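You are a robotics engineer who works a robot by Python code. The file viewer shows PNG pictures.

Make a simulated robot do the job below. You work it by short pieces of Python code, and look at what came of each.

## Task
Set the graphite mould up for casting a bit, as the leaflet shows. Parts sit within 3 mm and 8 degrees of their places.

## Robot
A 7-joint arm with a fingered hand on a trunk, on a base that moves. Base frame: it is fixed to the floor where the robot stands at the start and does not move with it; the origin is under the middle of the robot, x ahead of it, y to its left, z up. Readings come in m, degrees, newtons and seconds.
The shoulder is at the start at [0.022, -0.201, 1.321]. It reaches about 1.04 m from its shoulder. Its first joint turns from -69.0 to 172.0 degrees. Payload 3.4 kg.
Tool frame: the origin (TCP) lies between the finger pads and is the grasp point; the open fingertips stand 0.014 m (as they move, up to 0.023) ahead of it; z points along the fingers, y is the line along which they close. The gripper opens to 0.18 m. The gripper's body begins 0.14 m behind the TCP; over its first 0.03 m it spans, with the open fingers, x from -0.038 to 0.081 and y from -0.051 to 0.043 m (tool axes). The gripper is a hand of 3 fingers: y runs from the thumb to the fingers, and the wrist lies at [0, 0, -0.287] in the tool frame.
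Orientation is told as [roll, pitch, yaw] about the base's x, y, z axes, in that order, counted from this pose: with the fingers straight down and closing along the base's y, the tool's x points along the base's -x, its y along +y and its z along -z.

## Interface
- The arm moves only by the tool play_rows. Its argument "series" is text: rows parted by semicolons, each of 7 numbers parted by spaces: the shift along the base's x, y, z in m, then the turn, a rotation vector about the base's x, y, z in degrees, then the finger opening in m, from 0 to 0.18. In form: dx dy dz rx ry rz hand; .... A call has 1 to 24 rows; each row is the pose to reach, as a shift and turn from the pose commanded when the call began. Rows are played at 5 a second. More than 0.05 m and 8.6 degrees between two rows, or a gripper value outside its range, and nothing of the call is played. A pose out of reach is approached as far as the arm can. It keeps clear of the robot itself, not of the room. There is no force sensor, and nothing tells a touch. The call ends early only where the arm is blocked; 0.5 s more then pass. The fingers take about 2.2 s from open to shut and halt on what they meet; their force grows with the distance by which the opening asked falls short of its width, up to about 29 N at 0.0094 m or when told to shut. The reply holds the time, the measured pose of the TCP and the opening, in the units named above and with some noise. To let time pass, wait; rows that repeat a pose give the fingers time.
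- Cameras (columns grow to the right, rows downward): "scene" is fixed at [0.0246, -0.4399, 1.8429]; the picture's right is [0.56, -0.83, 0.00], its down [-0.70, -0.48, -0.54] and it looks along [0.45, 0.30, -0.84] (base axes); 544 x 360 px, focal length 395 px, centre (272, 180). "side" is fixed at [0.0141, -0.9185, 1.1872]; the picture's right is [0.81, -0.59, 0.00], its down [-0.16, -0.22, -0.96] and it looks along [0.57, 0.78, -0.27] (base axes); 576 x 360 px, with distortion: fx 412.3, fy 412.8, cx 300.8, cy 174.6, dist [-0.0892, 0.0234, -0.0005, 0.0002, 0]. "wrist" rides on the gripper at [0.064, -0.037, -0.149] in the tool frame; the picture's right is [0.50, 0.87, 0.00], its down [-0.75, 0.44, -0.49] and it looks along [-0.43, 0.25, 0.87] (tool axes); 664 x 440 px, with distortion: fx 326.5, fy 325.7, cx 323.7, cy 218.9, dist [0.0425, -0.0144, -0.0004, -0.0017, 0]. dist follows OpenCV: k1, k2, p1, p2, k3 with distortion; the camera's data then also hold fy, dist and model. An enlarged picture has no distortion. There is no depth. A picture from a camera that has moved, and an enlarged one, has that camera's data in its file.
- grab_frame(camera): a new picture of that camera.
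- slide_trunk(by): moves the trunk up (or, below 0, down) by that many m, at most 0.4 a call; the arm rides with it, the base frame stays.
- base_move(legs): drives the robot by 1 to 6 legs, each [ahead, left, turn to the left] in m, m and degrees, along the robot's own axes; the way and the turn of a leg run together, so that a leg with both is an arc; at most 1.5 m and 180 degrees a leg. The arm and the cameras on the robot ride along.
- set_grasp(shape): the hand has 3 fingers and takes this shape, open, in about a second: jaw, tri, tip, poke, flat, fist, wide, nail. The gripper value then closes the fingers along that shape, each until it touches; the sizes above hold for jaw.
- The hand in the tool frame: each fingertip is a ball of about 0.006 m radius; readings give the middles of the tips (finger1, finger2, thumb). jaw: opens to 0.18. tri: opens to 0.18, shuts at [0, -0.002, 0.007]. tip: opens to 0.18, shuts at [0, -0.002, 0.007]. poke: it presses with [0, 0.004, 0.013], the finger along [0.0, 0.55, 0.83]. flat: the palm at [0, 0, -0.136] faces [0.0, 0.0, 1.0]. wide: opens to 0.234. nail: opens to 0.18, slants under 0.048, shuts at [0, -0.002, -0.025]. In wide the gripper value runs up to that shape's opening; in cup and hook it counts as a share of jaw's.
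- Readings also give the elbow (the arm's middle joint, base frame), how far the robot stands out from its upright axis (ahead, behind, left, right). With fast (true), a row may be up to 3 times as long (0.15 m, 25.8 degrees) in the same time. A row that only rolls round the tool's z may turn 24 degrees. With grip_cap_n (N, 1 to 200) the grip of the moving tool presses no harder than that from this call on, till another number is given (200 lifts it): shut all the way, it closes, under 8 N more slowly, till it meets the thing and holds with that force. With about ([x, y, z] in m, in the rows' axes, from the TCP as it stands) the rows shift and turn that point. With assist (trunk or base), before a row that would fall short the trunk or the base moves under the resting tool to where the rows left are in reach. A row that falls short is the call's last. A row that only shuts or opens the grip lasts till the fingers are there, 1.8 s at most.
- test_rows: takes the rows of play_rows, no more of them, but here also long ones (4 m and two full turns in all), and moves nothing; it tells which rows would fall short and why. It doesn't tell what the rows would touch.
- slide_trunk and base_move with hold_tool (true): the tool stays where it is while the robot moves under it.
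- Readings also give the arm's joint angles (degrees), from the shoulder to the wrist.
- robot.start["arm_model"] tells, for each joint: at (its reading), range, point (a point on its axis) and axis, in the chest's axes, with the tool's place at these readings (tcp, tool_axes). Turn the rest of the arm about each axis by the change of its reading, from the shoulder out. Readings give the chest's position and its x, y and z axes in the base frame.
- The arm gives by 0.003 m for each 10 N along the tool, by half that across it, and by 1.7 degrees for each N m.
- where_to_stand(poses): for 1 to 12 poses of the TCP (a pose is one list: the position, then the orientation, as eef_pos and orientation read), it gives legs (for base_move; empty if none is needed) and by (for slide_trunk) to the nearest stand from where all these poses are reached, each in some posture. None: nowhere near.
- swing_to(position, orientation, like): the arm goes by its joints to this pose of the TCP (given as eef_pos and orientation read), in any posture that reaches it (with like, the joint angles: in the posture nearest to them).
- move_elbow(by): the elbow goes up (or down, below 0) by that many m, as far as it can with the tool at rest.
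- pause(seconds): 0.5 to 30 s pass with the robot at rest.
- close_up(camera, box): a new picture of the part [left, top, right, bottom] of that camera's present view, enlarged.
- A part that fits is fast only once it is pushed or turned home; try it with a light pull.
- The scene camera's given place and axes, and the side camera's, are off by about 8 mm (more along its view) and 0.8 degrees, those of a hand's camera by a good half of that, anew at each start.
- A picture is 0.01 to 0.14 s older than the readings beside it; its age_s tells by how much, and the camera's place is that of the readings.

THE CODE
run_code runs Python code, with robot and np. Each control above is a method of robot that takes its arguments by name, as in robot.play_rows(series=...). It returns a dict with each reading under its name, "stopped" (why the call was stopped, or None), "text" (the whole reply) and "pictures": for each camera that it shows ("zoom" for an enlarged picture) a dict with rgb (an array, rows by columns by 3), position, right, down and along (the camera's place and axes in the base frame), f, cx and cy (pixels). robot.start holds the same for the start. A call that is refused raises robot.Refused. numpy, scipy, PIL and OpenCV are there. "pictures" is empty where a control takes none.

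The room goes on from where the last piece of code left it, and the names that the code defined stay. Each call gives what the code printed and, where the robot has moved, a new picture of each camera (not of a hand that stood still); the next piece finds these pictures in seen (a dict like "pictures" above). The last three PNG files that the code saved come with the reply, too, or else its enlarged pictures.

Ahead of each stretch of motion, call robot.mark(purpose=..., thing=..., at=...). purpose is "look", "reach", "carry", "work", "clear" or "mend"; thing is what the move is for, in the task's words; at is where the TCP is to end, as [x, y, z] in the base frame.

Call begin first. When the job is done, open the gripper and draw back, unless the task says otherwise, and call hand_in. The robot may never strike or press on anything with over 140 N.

Request:
begin()

```text
The code runs in /workdir/runs/start0.
t: 0.0
eef_pos: [0.3122, -0.5713, 1.1581]
orientation: [0.1, 0.0, 0.0]
width: 0.1796
shape: jaw
fingertips: [[0.0834, 0.0481, 0.0069], [-0.0827, 0.0482, 0.0065], [0.0006, -0.0962, 0.0077]]
joint angles: [65.8, 106.9, -49.5, 121.0, 104.4, -100.7, -72.1]
elbow: [-0.0484, -0.5748, 1.3765]
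trunk travel left (down, up): [-0.427, 0.116]
robot x, y, heading: [0.0009, 0.0002, 0.1]
stands out: [0.405, 0.258, 0.239, 0.675]
chest position: [0.0038, -0.0082, 1.3217]
chest axes: [[1.0, 0.0001, -0.0091], [0.0, 1.0, 0.0064], [0.0091, -0.0064, 0.9999]]
at 0 s; pictures: scene, wrist, side
```

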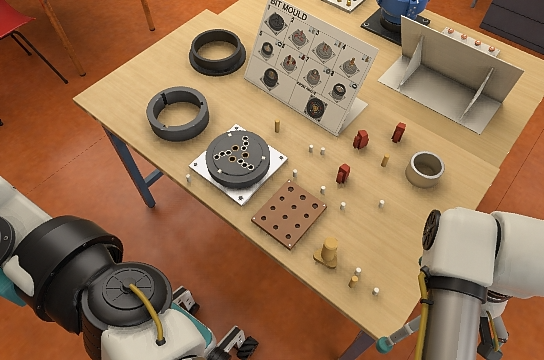

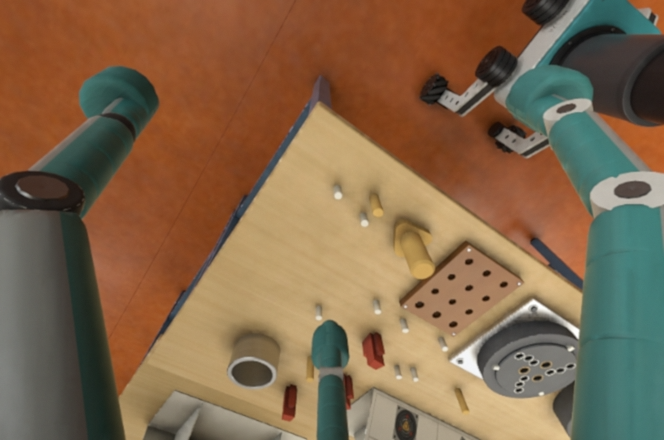

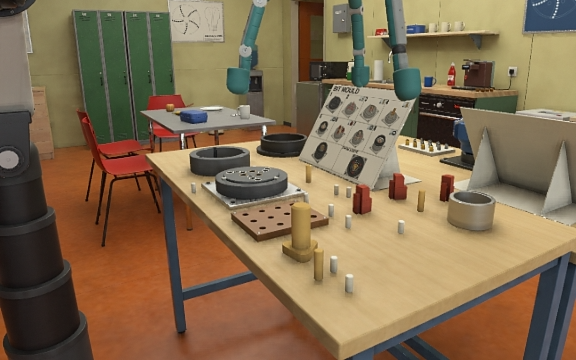

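```python
from PIL import Image
import json
print(robot.start.keys())
print(robot.start['arm_model'])
for k,v in robot.start['pictures'].items():
    print(k,{a:b for a,b in v.items() if a!='rgb'})
r=robot.close_up(camera='scene',box=[240,0,390,140])
print(r['text'])
z=r['pictures']['zoom']; print({a:b for a,b in z.items() if a!='rgb'}, z['rgb'].shape)
Image.fromarray(z['rgb']).save('a.png')
r=robot.close_up(camera='side',box=[295,75,425,195])
Image.fromarray(r['pictures']['zoom']['rgb']).save('b.png')
```

```text
dict_keys(['stopped', 'text', 't', 'eef_pos', 'orientation', 'width', 'shape', 'fingertips', 'joint angles', 'elbow', 'trunk travel left (down, up)', 'robot x, y, heading', 'stands out', 'chest position', 'chest axes', 'pictures', 'arm_model'])
{'at': [65.79, 106.87, -49.51, 121.01, 104.42, -100.65, -72.09], 'range': [[-66.0, 170.0], [-23.0, 147.0], [-147.0, 147.0], [2.0, 144.0], [-164.0, 164.0], [-115.0, 115.0], [-172.0, 172.0]], 'point': [[0.0189, -0.1176, 0.0013], [0.0189, -0.1926, 0.0018], [-0.0116, -0.3029, 0.0162], [-0.0531, -0.5675, 0.0594], [0.0611, -0.5628, 0.0892], [0.307, -0.5522, 0.1359], [0.3075, -0.553, 0.0809]], 'axis': [[-0.0001, -1.0, 0.0064], [-0.4094, -0.0058, -0.9123], [-0.2648, -0.9562, 0.1249], [-0.2555, 0.1944, 0.947], [0.9333, 0.305, 0.1892], [0.3078, -0.9513, 0.0153], [0.009, -0.0132, -0.9999]], 'slides': [False, False, False, False, False, False, False], 'tcp': [0.3095, -0.556, -0.1513], 'tool_axes': [[-1.0, -0.0004, -0.009], [-0.0003, 0.9999, -0.0132], [0.009, -0.0132, -0.9999]]}
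scene {'position': array([ 0.0246, -0.4399,  1.8429]), 'right': array([ 0.5642, -0.8256,  0.    ]), 'down': array([-0.6952, -0.4751, -0.5394]), 'along': array([ 0.4453,  0.3043, -0.8421]), 'f': 395.0, 'cx': 272.0, 'cy': 180.0, 'age_s': 0.078}
wrist {'position': array([ 0.2481, -0.6078,  1.3058]), 'right': array([-5.009e-01,  8.654e-01,  1.000e-04]), 'down': array([0.7543, 0.4366, 0.4904]), 'along': array([ 0.4243,  0.2458, -0.8715]), 'f': 326.5, 'cx': 323.7, 'cy': 218.9, 'fy': 325.7, 'dist': array([ 0.0425, -0.0144, -0.0004, -0.0017,  0.    ]), 'model': 'radial', 'age_s': 0.039}
side {'position': array([ 0.0141, -0.9185,  1.1872]), 'right': array([ 0.8089, -0.5879,  0.    ]), 'down': array([-0.1603, -0.2206, -0.9621]), 'along': array([ 0.5656,  0.7783, -0.2727]), 'f': 412.3, 'cx': 300.8, 'cy': 174.6, 'fy': 412.8, 'dist': array([-0.0892,  0.0234, -0.0005,  0.0002,  0.    ]), 'model': 'radial', 'age_s': 0.124}
2.57 times; it has an f, cx and cy of its own
{'position': array([ 0.0246, -0.4399,  1.8429]), 'right': array([ 0.5642, -0.8256,  0.    ]), 'down': array([-0.6952, -0.4751, -0.5394]), 'along': array([ 0.4453,  0.3043, -0.8421]), 'f': 1015.7, 'cx': 161.4, 'cy': 462.9, 'age_s': 0.078} (360, 544, 3)
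at 0 s; pictures: a.png, b.png
```

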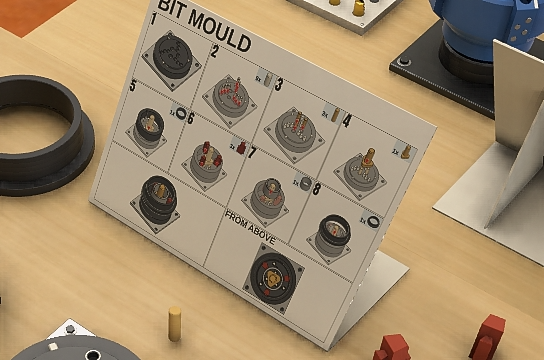

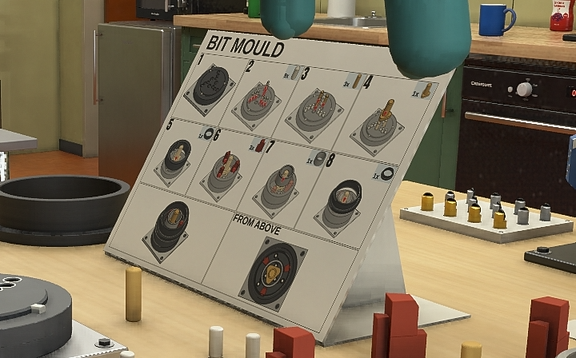

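```python
import cv2
def cu(cam,box):
    r=robot.close_up(camera=cam,box=box); return r['pictures']['zoom']
def sv(img,name,s=1):
    if isinstance(img,dict): img=img['rgb']
    if s!=1: img=cv2.resize(img,None,fx=s,fy=s,interpolation=cv2.INTER_CUBIC)
    Image.fromarray(img).save(name)
sv(cu('scene',[255,5,345,65]),'a.png',2)
sv(cu('scene',[295,25,385,85]),'b.png',2)
sv(cu('scene',[250,60,340,120]),'c.png',2)
```

```text
at 0 s; pictures: a.png, b.png, c.png
```

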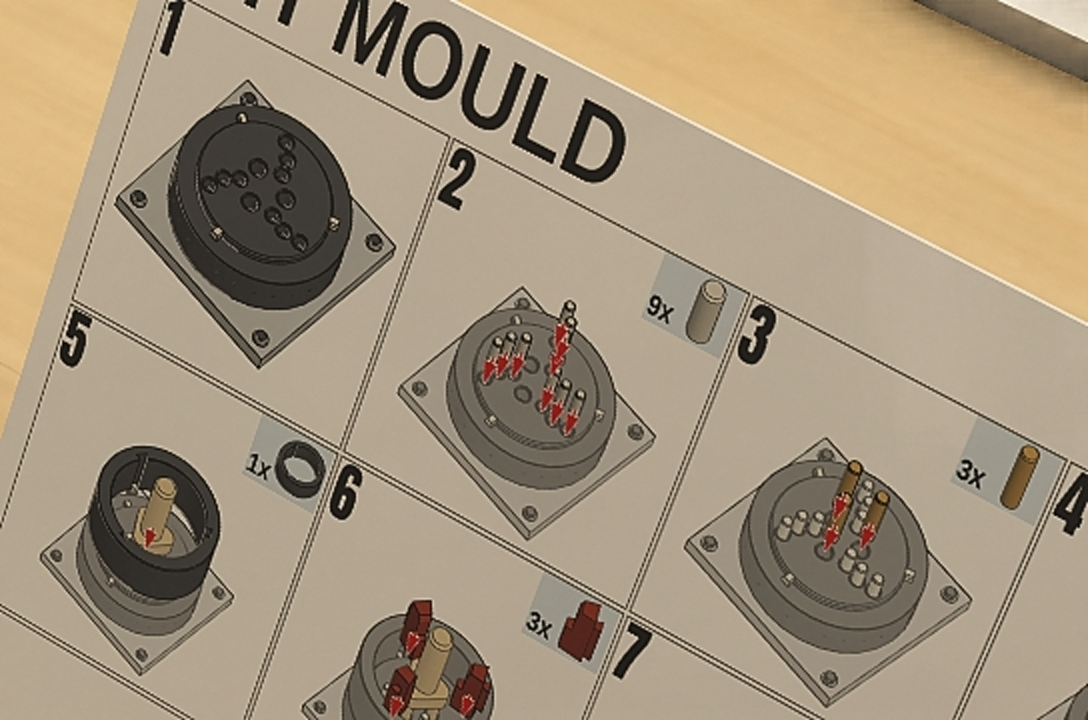

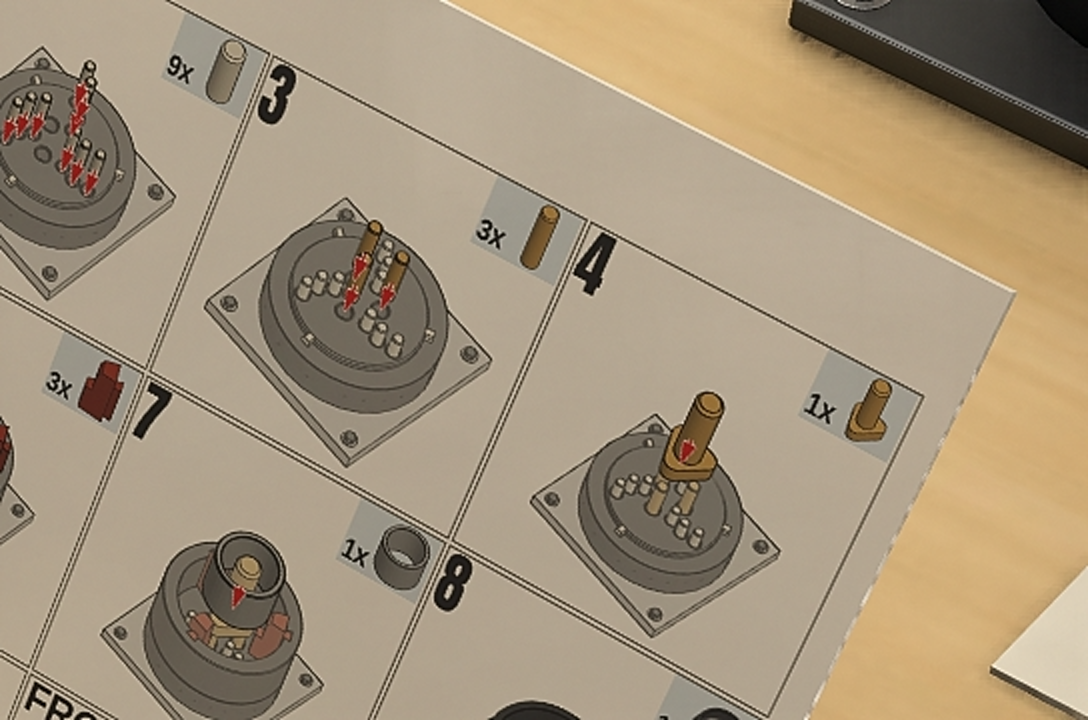

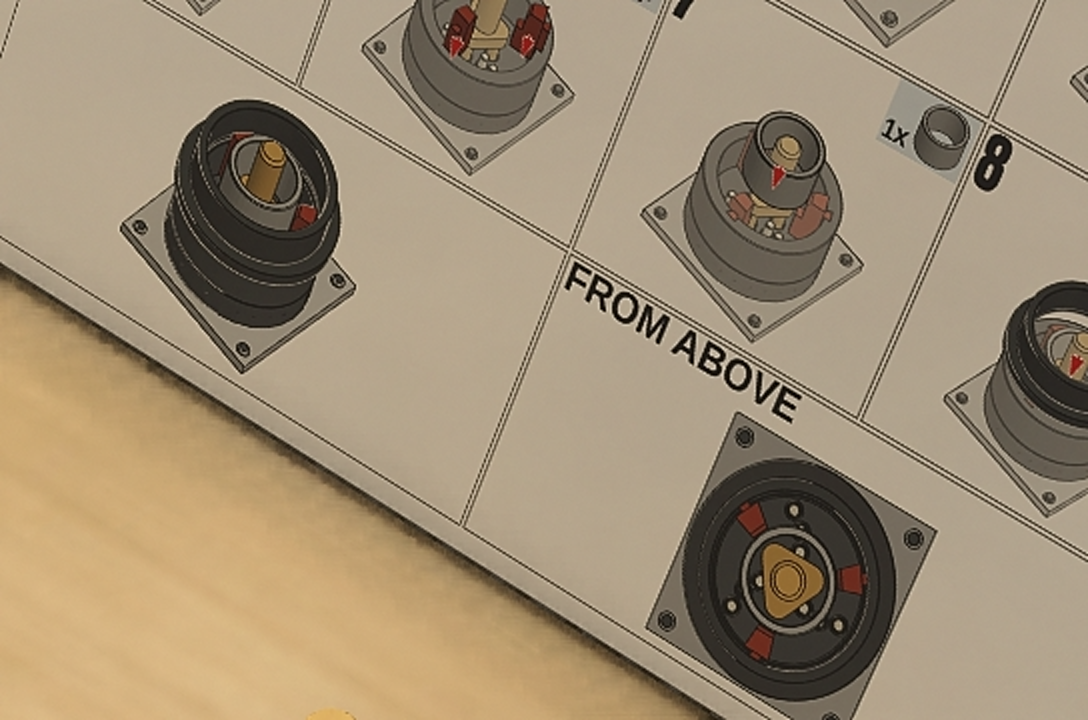

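```python
sv(cu('scene',[290,65,380,125]),'a.png',2)
sv(cu('scene',[250,35,340,95]),'b.png',2)
sv(cu('side',[305,110,401,170]),'c.png',2)
```

```text
at 0 s; pictures: a.png, b.png, c.png
```

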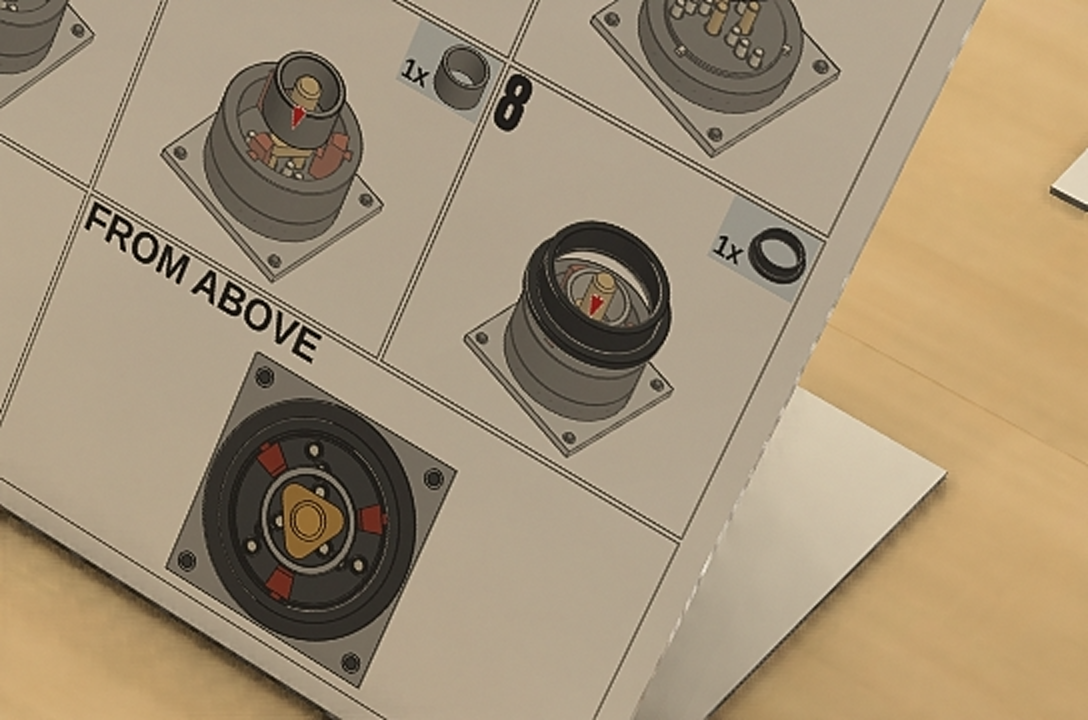

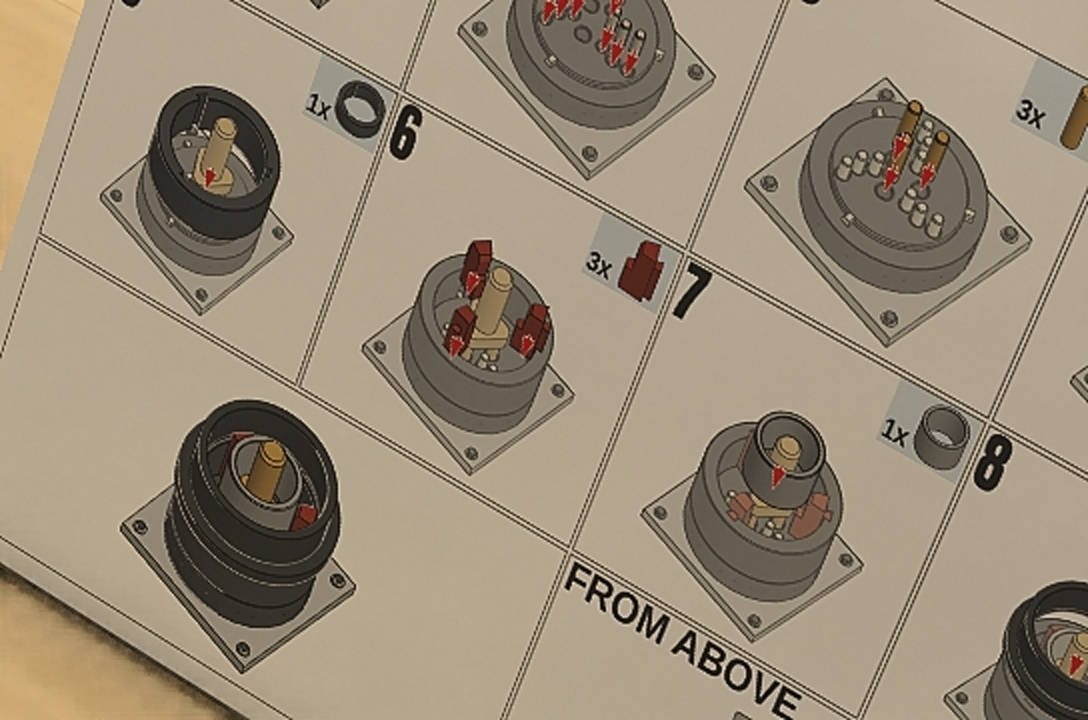

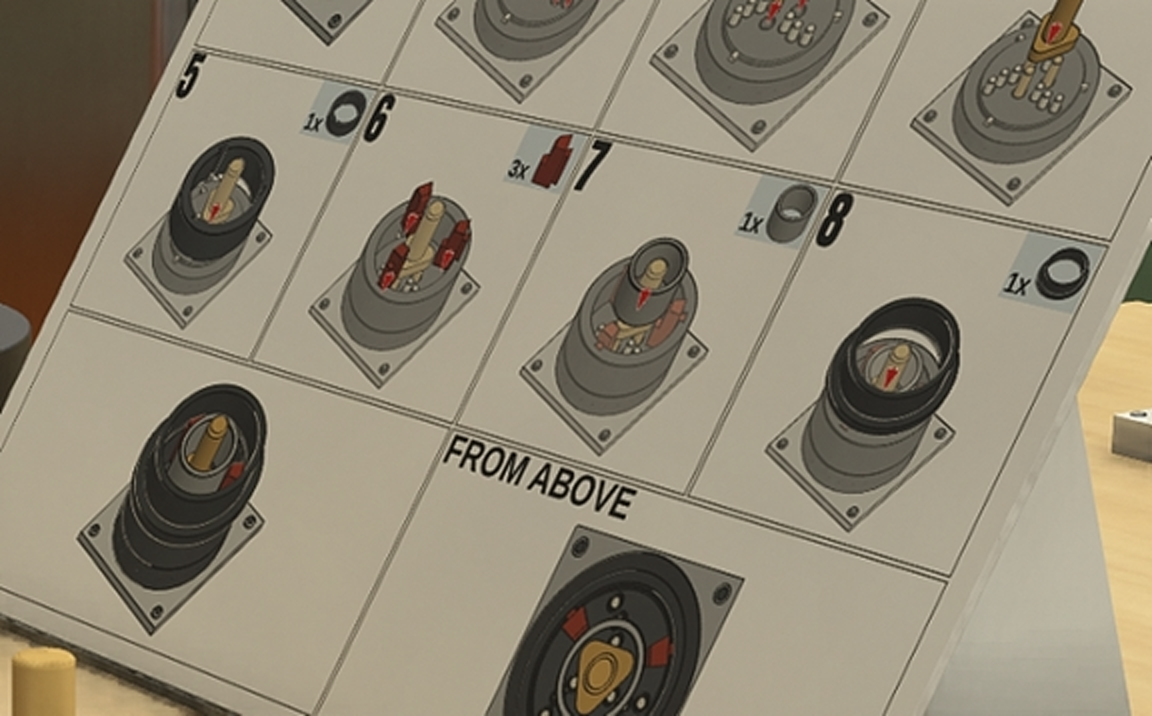

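```python
sv(cu('scene',[185,120,295,205]),'a.png',2)
sv(cu('scene',[130,20,270,150]),'b.png',2)
sv(cu('scene',[270,110,450,230]),'c.png',2)
```

```text
at 0 s; pictures: a.png, b.png, c.png
```

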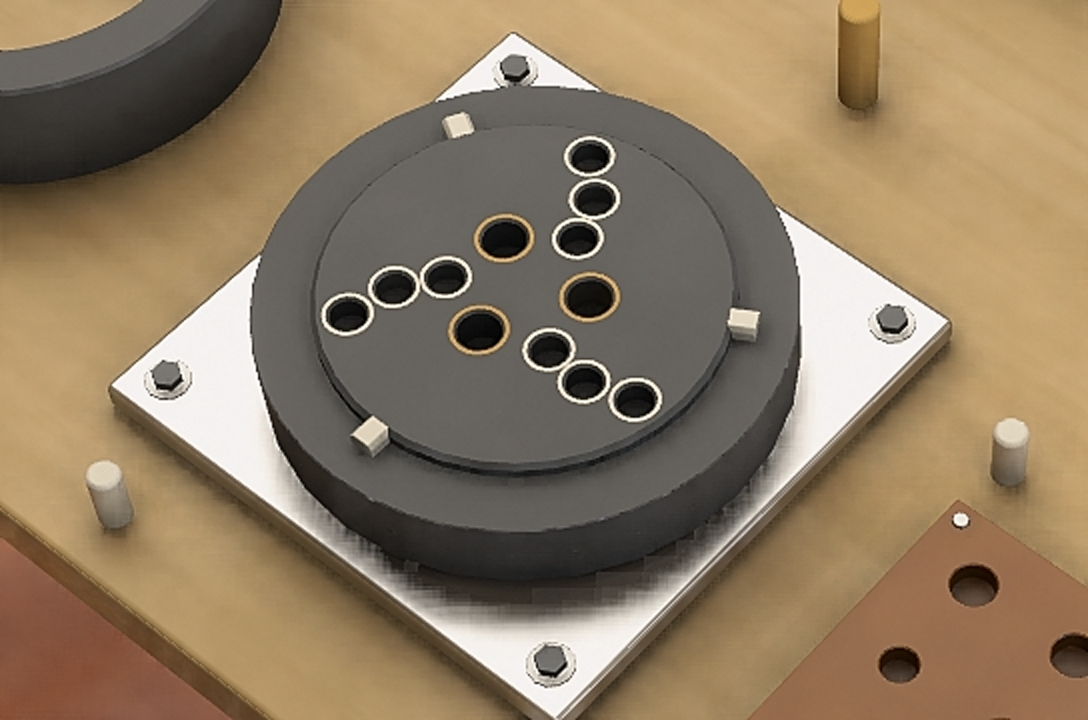

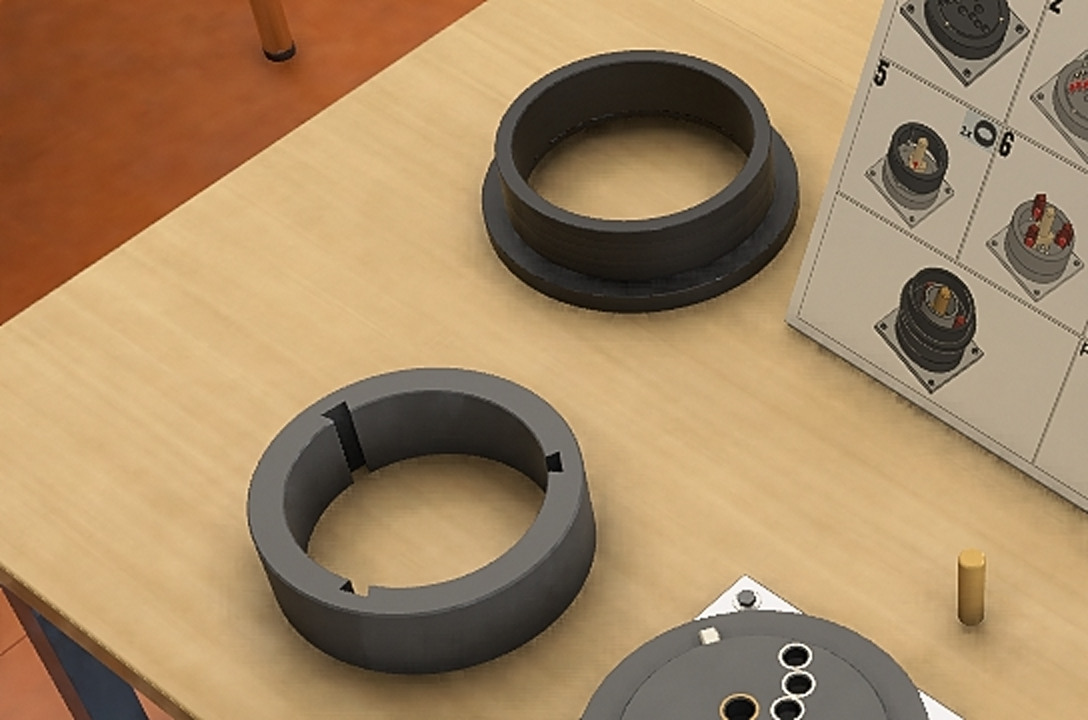

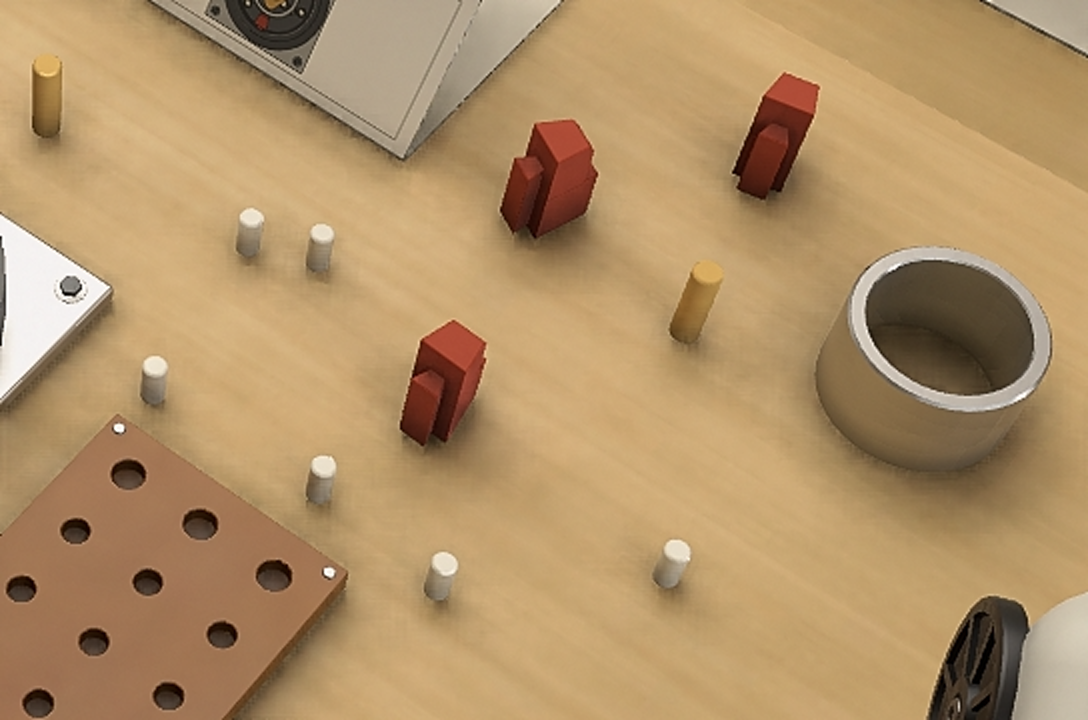

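```python
sv(cu('scene',[300,230,390,305]),'a.png',2)
sv(cu('side',[270,190,385,300]),'b.png',2)
sv(cu('side',[340,160,460,240]),'c.png',2)
```

```text
at 0 s; pictures: a.png, b.png, c.png
```

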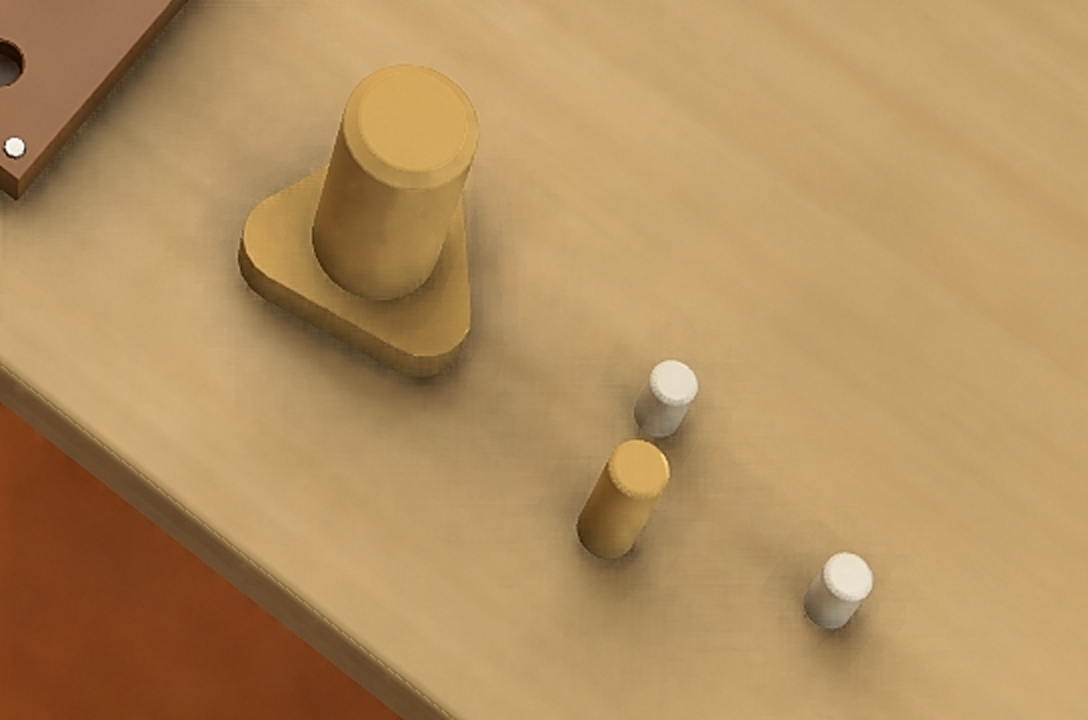

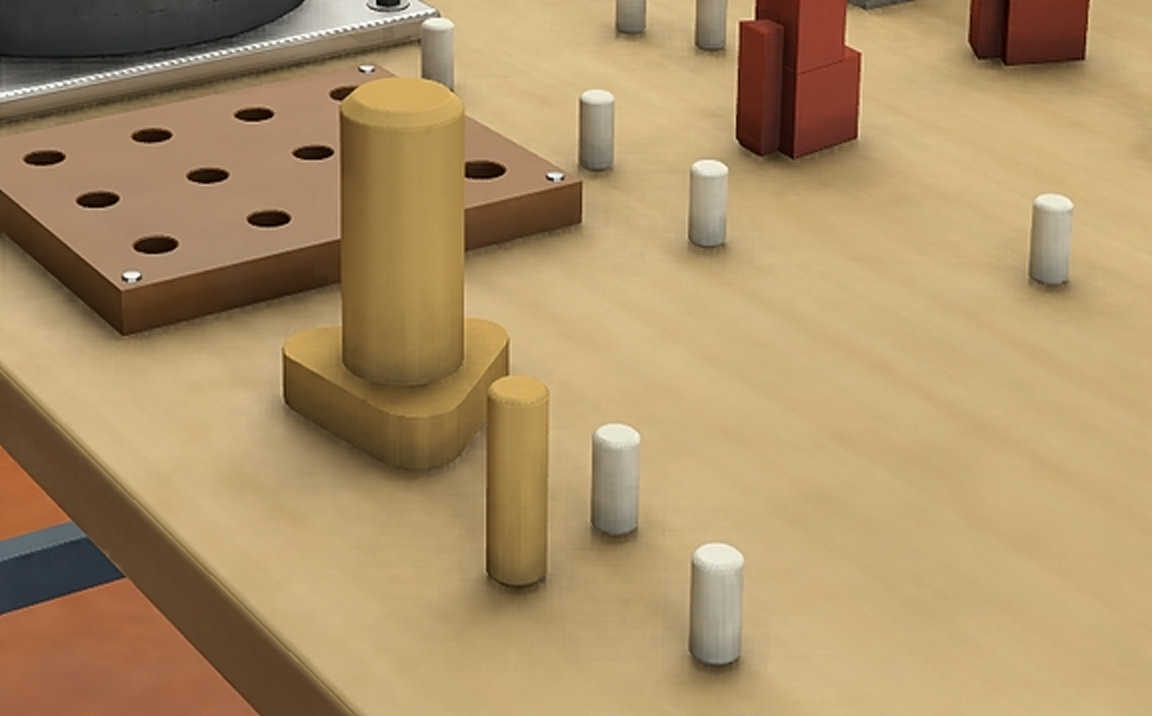

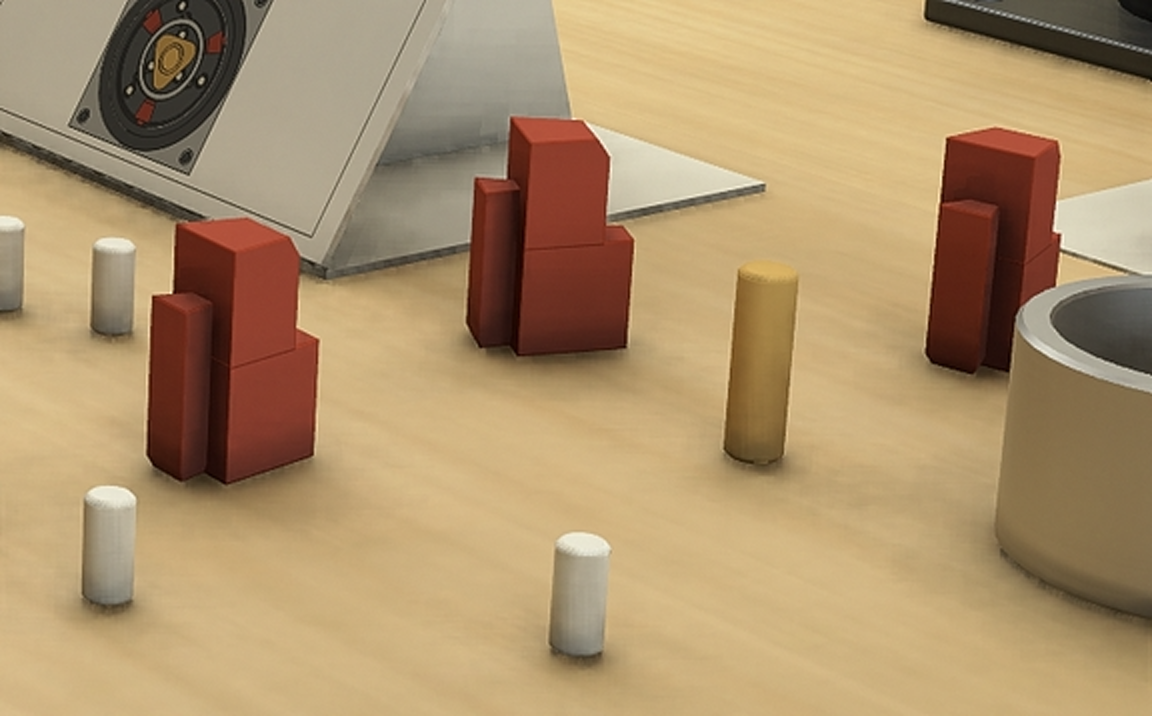

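```python
sv(cu('side',[185,140,315,220]),'a.png',2)
sv(cu('side',[185,120,315,200]),'b.png',2)
sv(cu('wrist',[270,160,590,420]),'c.png',2)
```

```text
at 0 s; pictures: a.png, b.png, c.png
```

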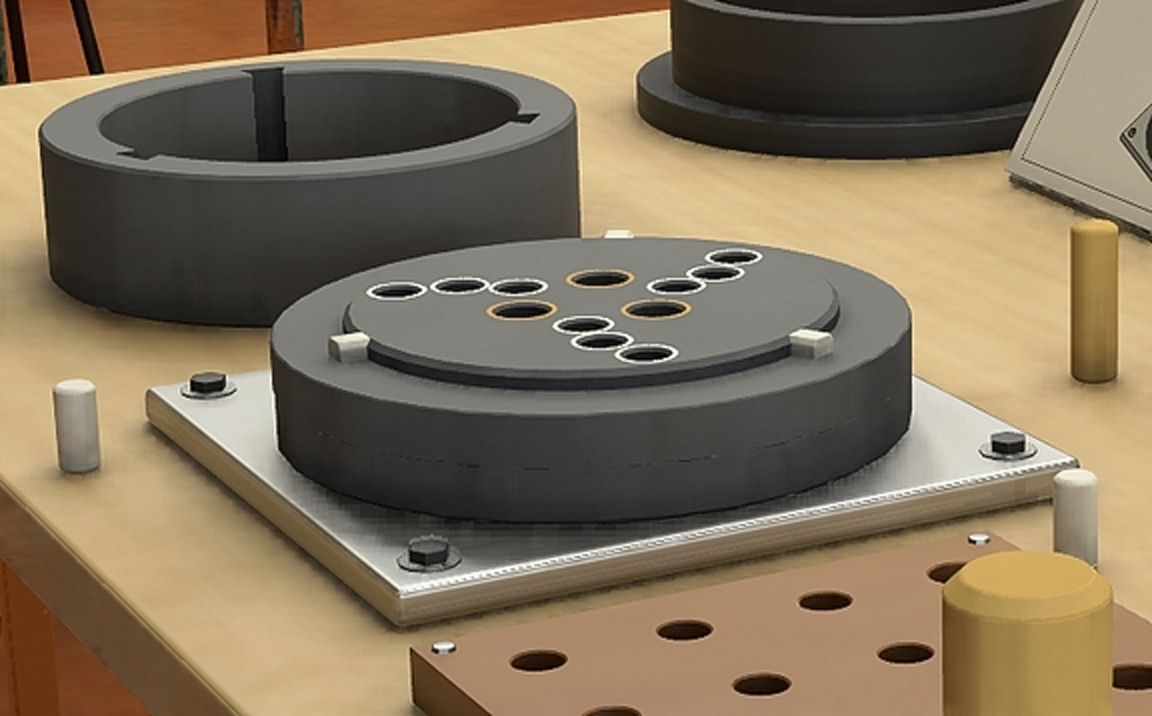

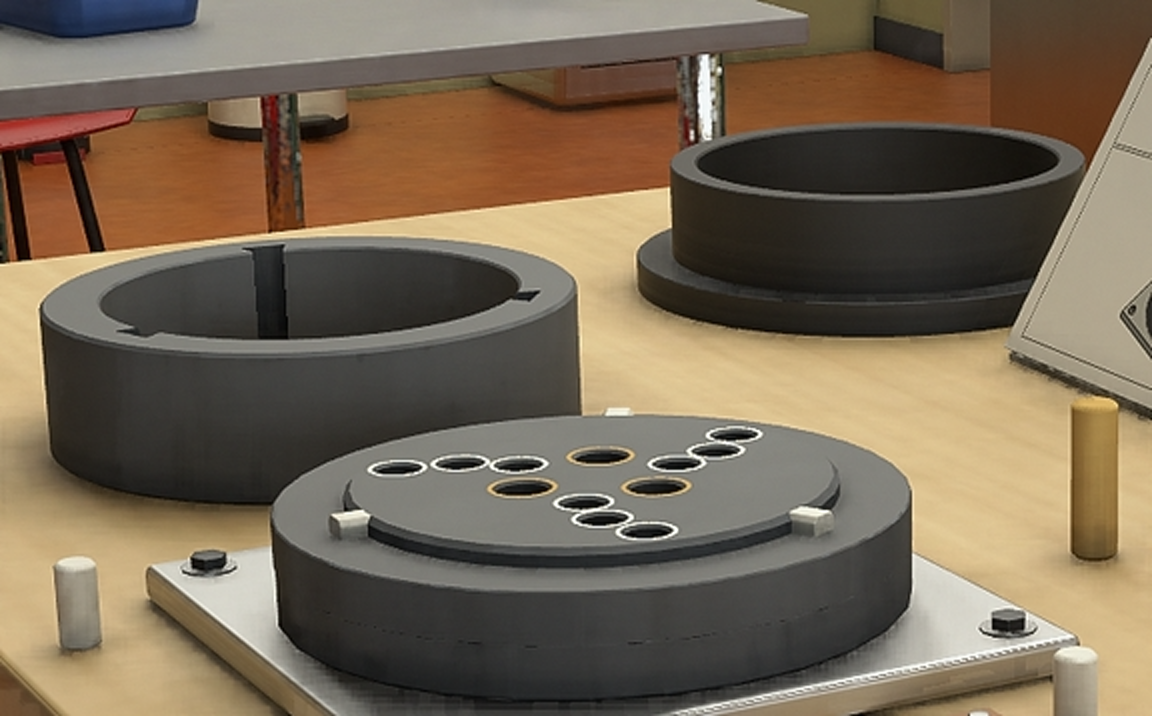

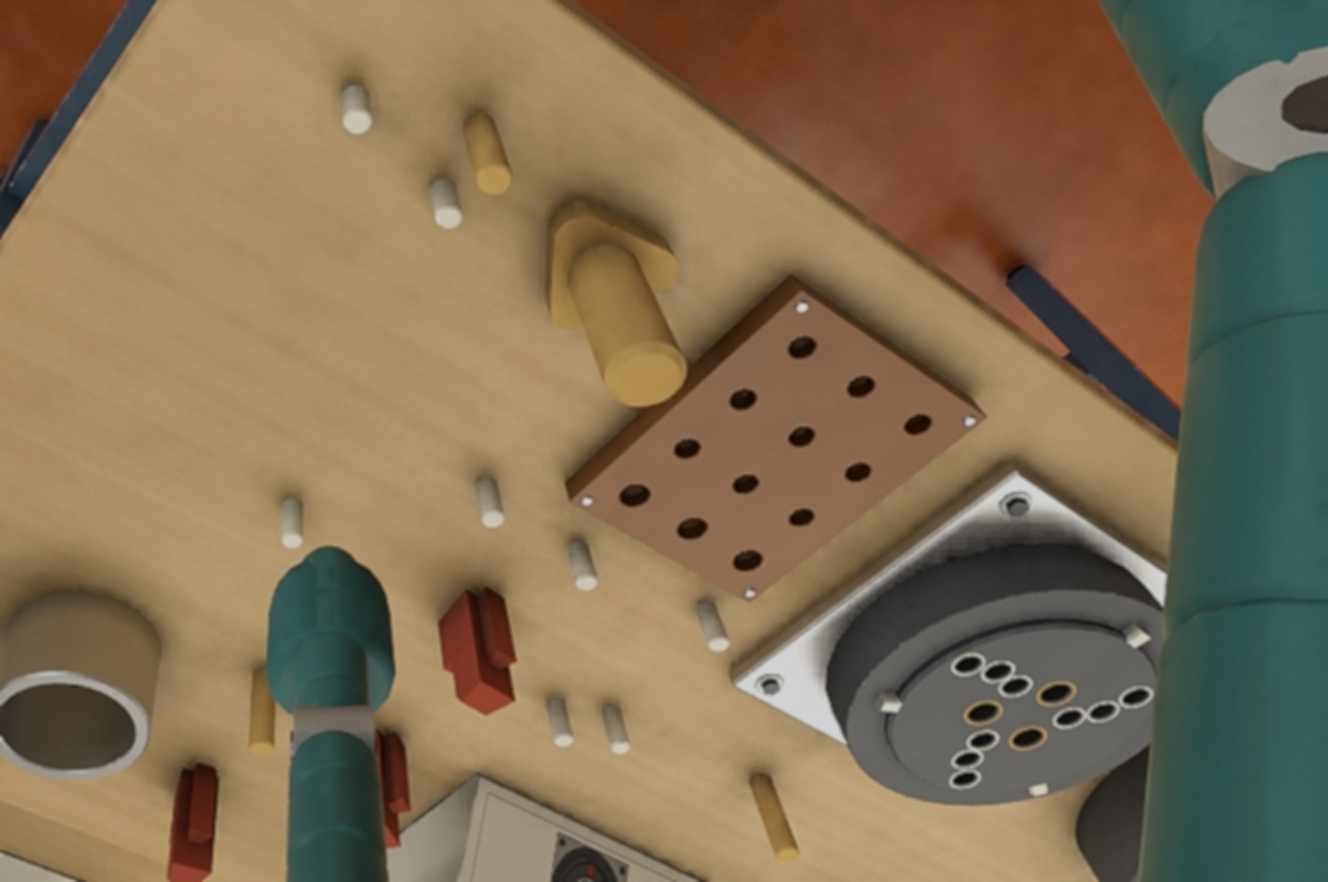

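```python
import time, pickle
SZ={'scene':(544,360),'side':(576,360),'wrist':(664,440)}
t0=time.time()
z=cu('scene',[100,100,100+544/6,160]); print({a:b for a,b in z.items() if a!='rgb'}, time.time()-t0)
z=cu('side',[100,100,196,160]); print({a:b for a,b in z.items() if a!='rgb'}, z['rgb'].shape)
z=cu('wrist',[100,100,100+664/6,100+440/6]); print({a:b for a,b in z.items() if a!='rgb'}, z['rgb'].shape)
sv(cu('wrist',[40,40,240,240]),'a.png',1.5)
sv(cu('side',[210,0,440,110]),'b.png',2)
sv(cu('scene',[350,260,500,360]),'c.png',2)
```

```text
{'position': array([ 0.0246, -0.4399,  1.8429]), 'right': array([ 0.5642, -0.8256,  0.    ]), 'down': array([-0.6952, -0.4751, -0.5394]), 'along': array([ 0.4453,  0.3043, -0.8421]), 'f': 2369.1, 'cx': 1031.6, 'cy': 479.9, 'age_s': 0.078} 0.4033491611480713
{'position': array([ 0.0141, -0.9185,  1.1872]), 'right': array([ 0.8089, -0.5879,  0.    ]), 'down': array([-0.1603, -0.2206, -0.9621]), 'along': array([ 0.5656,  0.7783, -0.2727]), 'f': 2370.0, 'cx': 1181.7, 'cy': 440.4, 'age_s': 0.124} (358, 576, 3)
{'position': array([ 0.2481, -0.6078,  1.3058]), 'right': array([-5.009e-01,  8.654e-01,  1.000e-04]), 'down': array([0.7543, 0.4366, 0.4904]), 'along': array([ 0.4243,  0.2458, -0.8715]), 'f': 1968.7, 'cx': 1329.3, 'cy': 710.6, 'age_s': 0.039} (441, 664, 3)
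at 0 s; pictures: a.png, b.png, c.png
```

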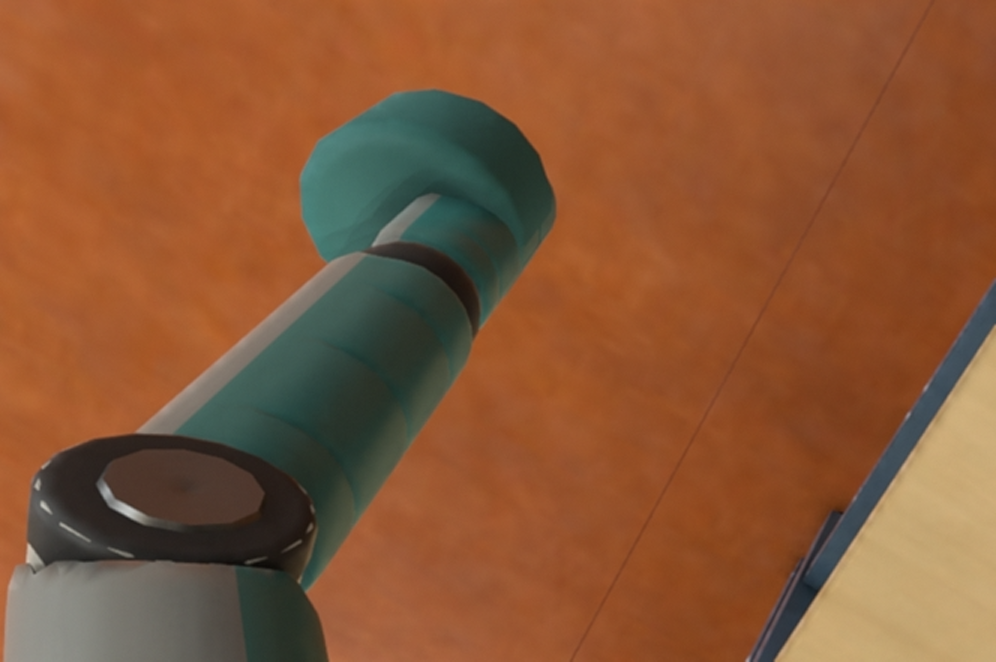

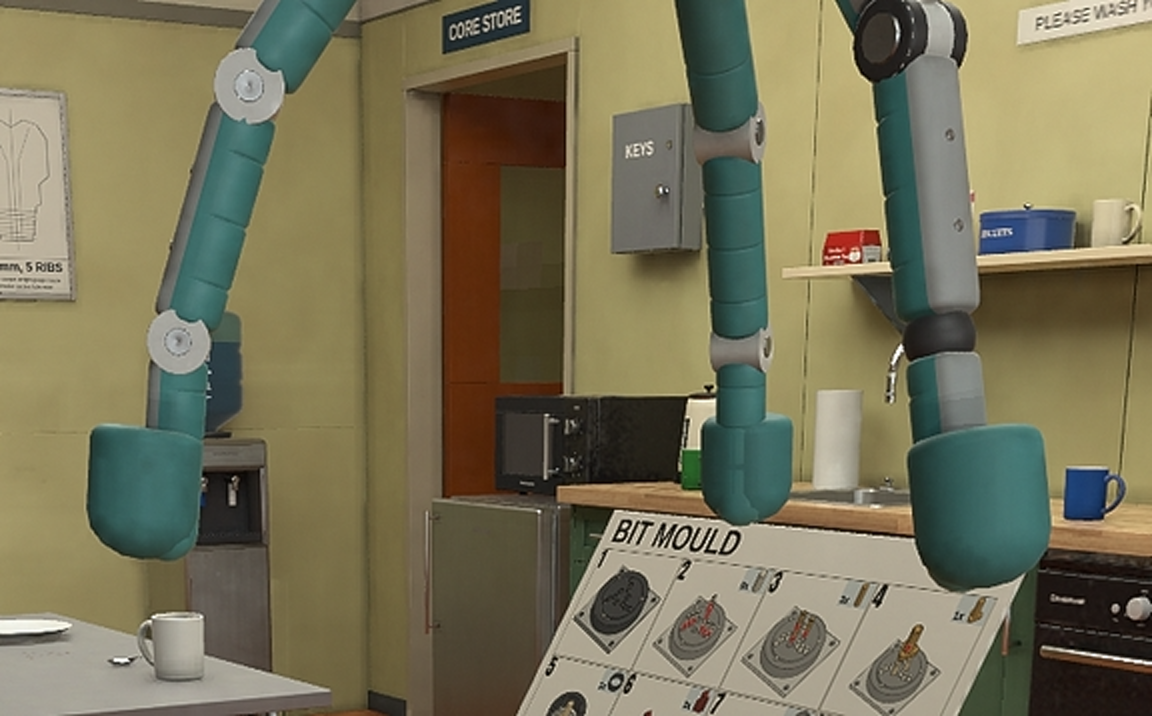

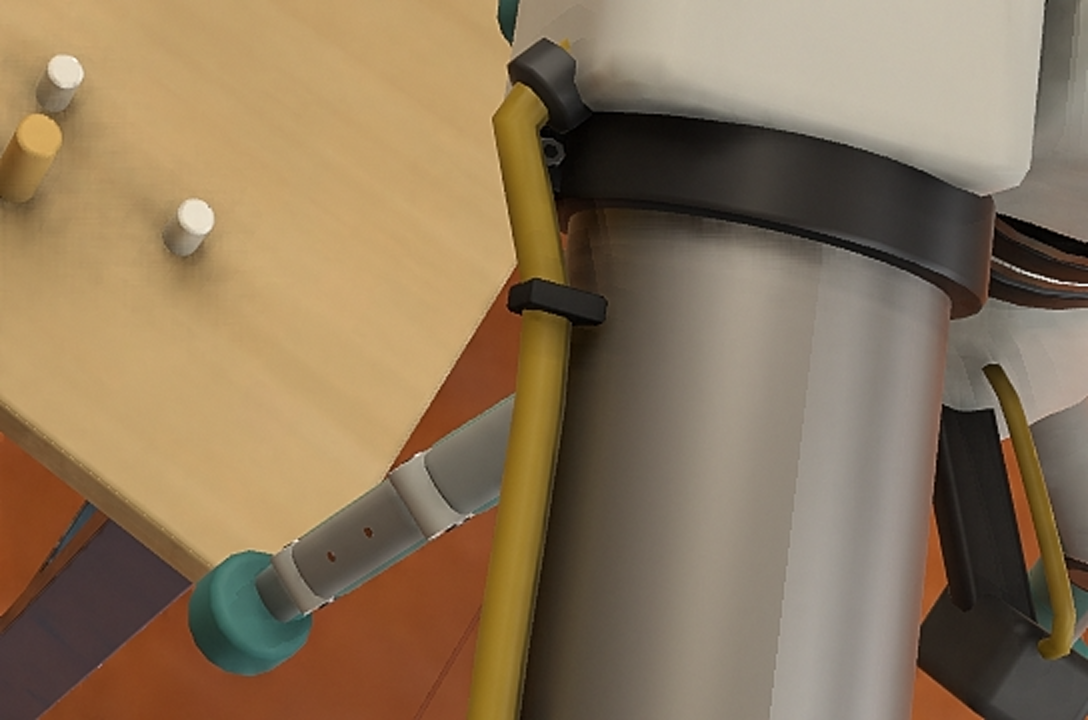

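```python
from scipy.spatial.transform import Rotation as Rot
from scipy.optimize import least_squares
R0=np.diag([-1.,1,-1])
def ori2R(o): return Rot.from_euler('xyz',o,degrees=True).as_matrix()@R0
def R2ori(R): return Rot.from_matrix(R@R0.T).as_euler('xyz',degrees=True)
def camR(c): 
    M=np.array([c['right'],c['down'],c['along']]); U,S,V=np.linalg.svd(M); return U@V
def proj0(c,P):
    P=np.atleast_2d(P); q=(P-c['position'])@camR(c).T
    return np.c_[q[:,0]/q[:,2]*c['f']+c['cx'],q[:,1]/q[:,2]*c['f']+c['cy']],q[:,2]
st=robot.start
Rt=ori2R(st['orientation']); tips=np.array(st['eef_pos'])+np.array(st['fingertips'])@Rt.T
print(tips)
ims=[]
for b in ([215,55,275,105],[335,55,395,105],[380,55,440,105]):
    z=cu('side',b); im=cv2.resize(z['rgb'],None,fx=1,fy=1)
    uv,d=proj0(z,tips)
    for p,dd in zip(uv,d): cv2.circle(im,(int(p[0]),int(p[1])),int(z['f']*0.006/dd),(255,0,0),1)
    ims.append(im[:358]); print(z['f'],d)
sv(np.hstack(ims),'a.png')
ims=[]
for b in ([65,55,175,145],[280,305,390,395],[490,55,600,145]):
    z=cu('wrist',b); im=z['rgb'].copy()
    uv,d=proj0(z,tips)
    for p,dd in zip(uv,d): cv2.circle(im,(int(p[0]),int(p[1])),int(z['f']*0.006/dd),(255,0,0),1)
    ims.append(im[:438]); print(z['f'],d)
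sv(np.hstack(ims),'b.png')
```

```text
[[ 0.2288     -0.52318803  1.15128396]
 [ 0.3949     -0.52308873  1.15168413]
 [ 0.3116     -0.66748641  1.15023211]]
2895.0 [0.43889447 0.53281123 0.37370984]
2890.0 [0.43889447 0.53281123 0.37370984]
2865.0 [0.43889447 0.53281123 0.37370984]
1615.3 [0.14726781 0.21742621 0.14785601]
1621.2 [0.14726781 0.21742621 0.14785601]
1613.9 [0.14726781 0.21742621 0.14785601]
at 0 s; pictures: a.png, b.png
```

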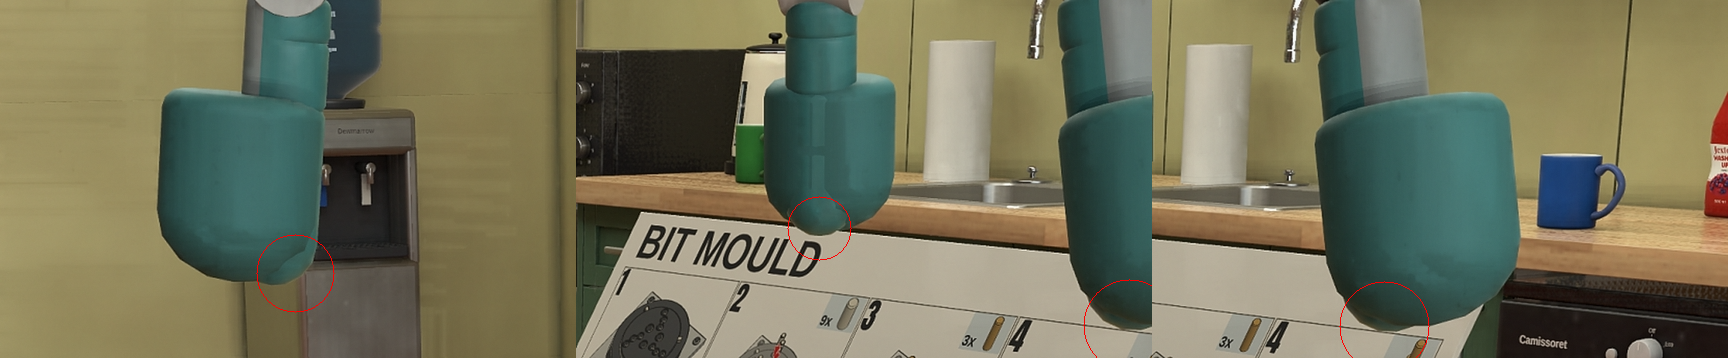

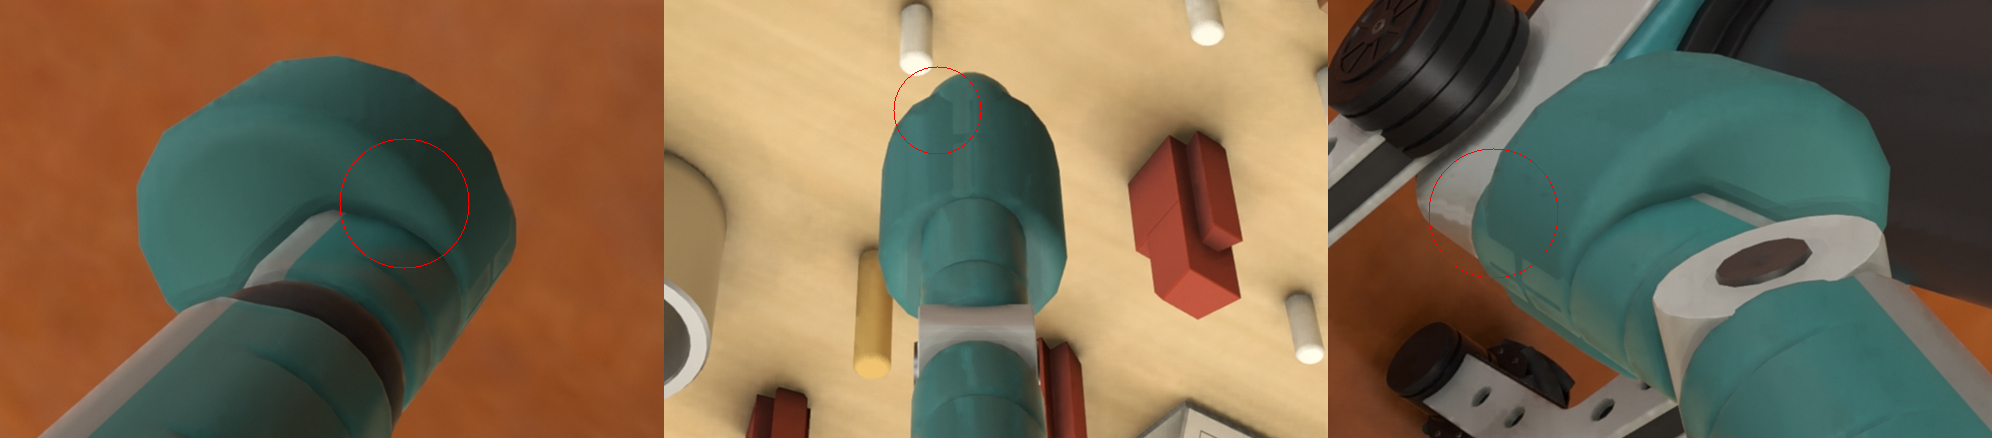

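```python
F6={'scene':2370.,'side':2370.,'wrist':1960.}
def mosaic(cam,box,zoom=6):
    W,H=SZ[cam]; w,h=W/zoom,H/zoom
    l,t,r,b=box
    nx=max(1,int(np.ceil((r-l-w)/(w*0.85)))+1); ny=max(1,int(np.ceil((b-t-h)/(h*0.85)))+1)
    xs=np.linspace(l,max(l,r-w),nx); ys=np.linspace(t,max(t,b-h),ny)
    tiles=[]
    for y in ys:
        for x in xs:
            x=min(max(x,0),W-w); y=min(max(y,0),H-h)
            tiles.append(cu(cam,[float(x),float(y),float(x+w),float(y+h)]))
    F=F6[cam]*zoom/6
    x0=min(-z['cx']/z['f'] for z in tiles); x1=max((z['rgb'].shape[1]-z['cx'])/z['f'] for z in tiles)
    y0=min(-z['cy']/z['f'] for z in tiles); y1=max((z['rgb'].shape[0]-z['cy'])/z['f'] for z in tiles)
    cx,cy=-x0*F,-y0*F; Wm,Hm=int((x1-x0)*F),int((y1-y0)*F)
    acc=np.zeros((Hm,Wm,3),np.float32); ws=np.zeros((Hm,Wm),np.float32)
    for z in tiles:
        s=F/z['f']; hh,ww=z['rgb'].shape[:2]
        A=np.array([[s,0,(0.5-z['cx'])*s+cx-0.5],[0,s,(0.5-z['cy'])*s+cy-0.5]])
        wx=np.minimum(np.arange(ww)+1,ww-np.arange(ww)).clip(0,40)/40.; wy=np.minimum(np.arange(hh)+1,hh-np.arange(hh)).clip(0,40)/40.
        wt=(wy[:,None]*wx[None,:]).astype(np.float32)**2
        im=cv2.warpAffine(z['rgb'].astype(np.float32),A,(Wm,Hm),flags=cv2.INTER_CUBIC,borderMode=cv2.BORDER_REPLICATE)
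        w2=cv2.warpAffine(wt,A,(Wm,Hm),flags=cv2.INTER_LINEAR)
        acc+=im*w2[...,None]; ws+=w2
    out=(acc/np.maximum(ws,1e-9)[...,None]).clip(0,255).astype(np.uint8)
    z=tiles[0]
    # cx,cy in index convention
    return dict(cam=cam,rgb=out,f=F,cx=cx-0.5,cy=cy-0.5,position=np.mean([z['position'] for z in tiles],0),right=np.mean([z['right'] for z in tiles],0),down=np.mean([z['down'] for z in tiles],0),along=np.mean([z['along'] for z in tiles],0),allpos=np.array([z['position'] for z in tiles]))
t0=time.time()
S0=mosaic('scene',[130,15,460,320]); print(time.time()-t0,S0['rgb'].shape)
D0=mosaic('side',[175,120,510,305]); print(time.time()-t0,D0['rgb'].shape)
W0=mosaic('wrist',[220,170,590,430]); print(time.time()-t0,W0['rgb'].shape)
print(W0['allpos'].std(0))
sv(S0,'a.png');sv(D0,'b.png');sv(W0,'c.png')
```

```text
26.287740468978882 (1830, 1980, 3)
37.725152254104614 (1095, 1981, 3)
55.67557621002197 (1550, 2199, 3)
[0.00000000e+00 1.11022302e-16 0.00000000e+00]
at 0 s; pictures: a.png, b.png
```

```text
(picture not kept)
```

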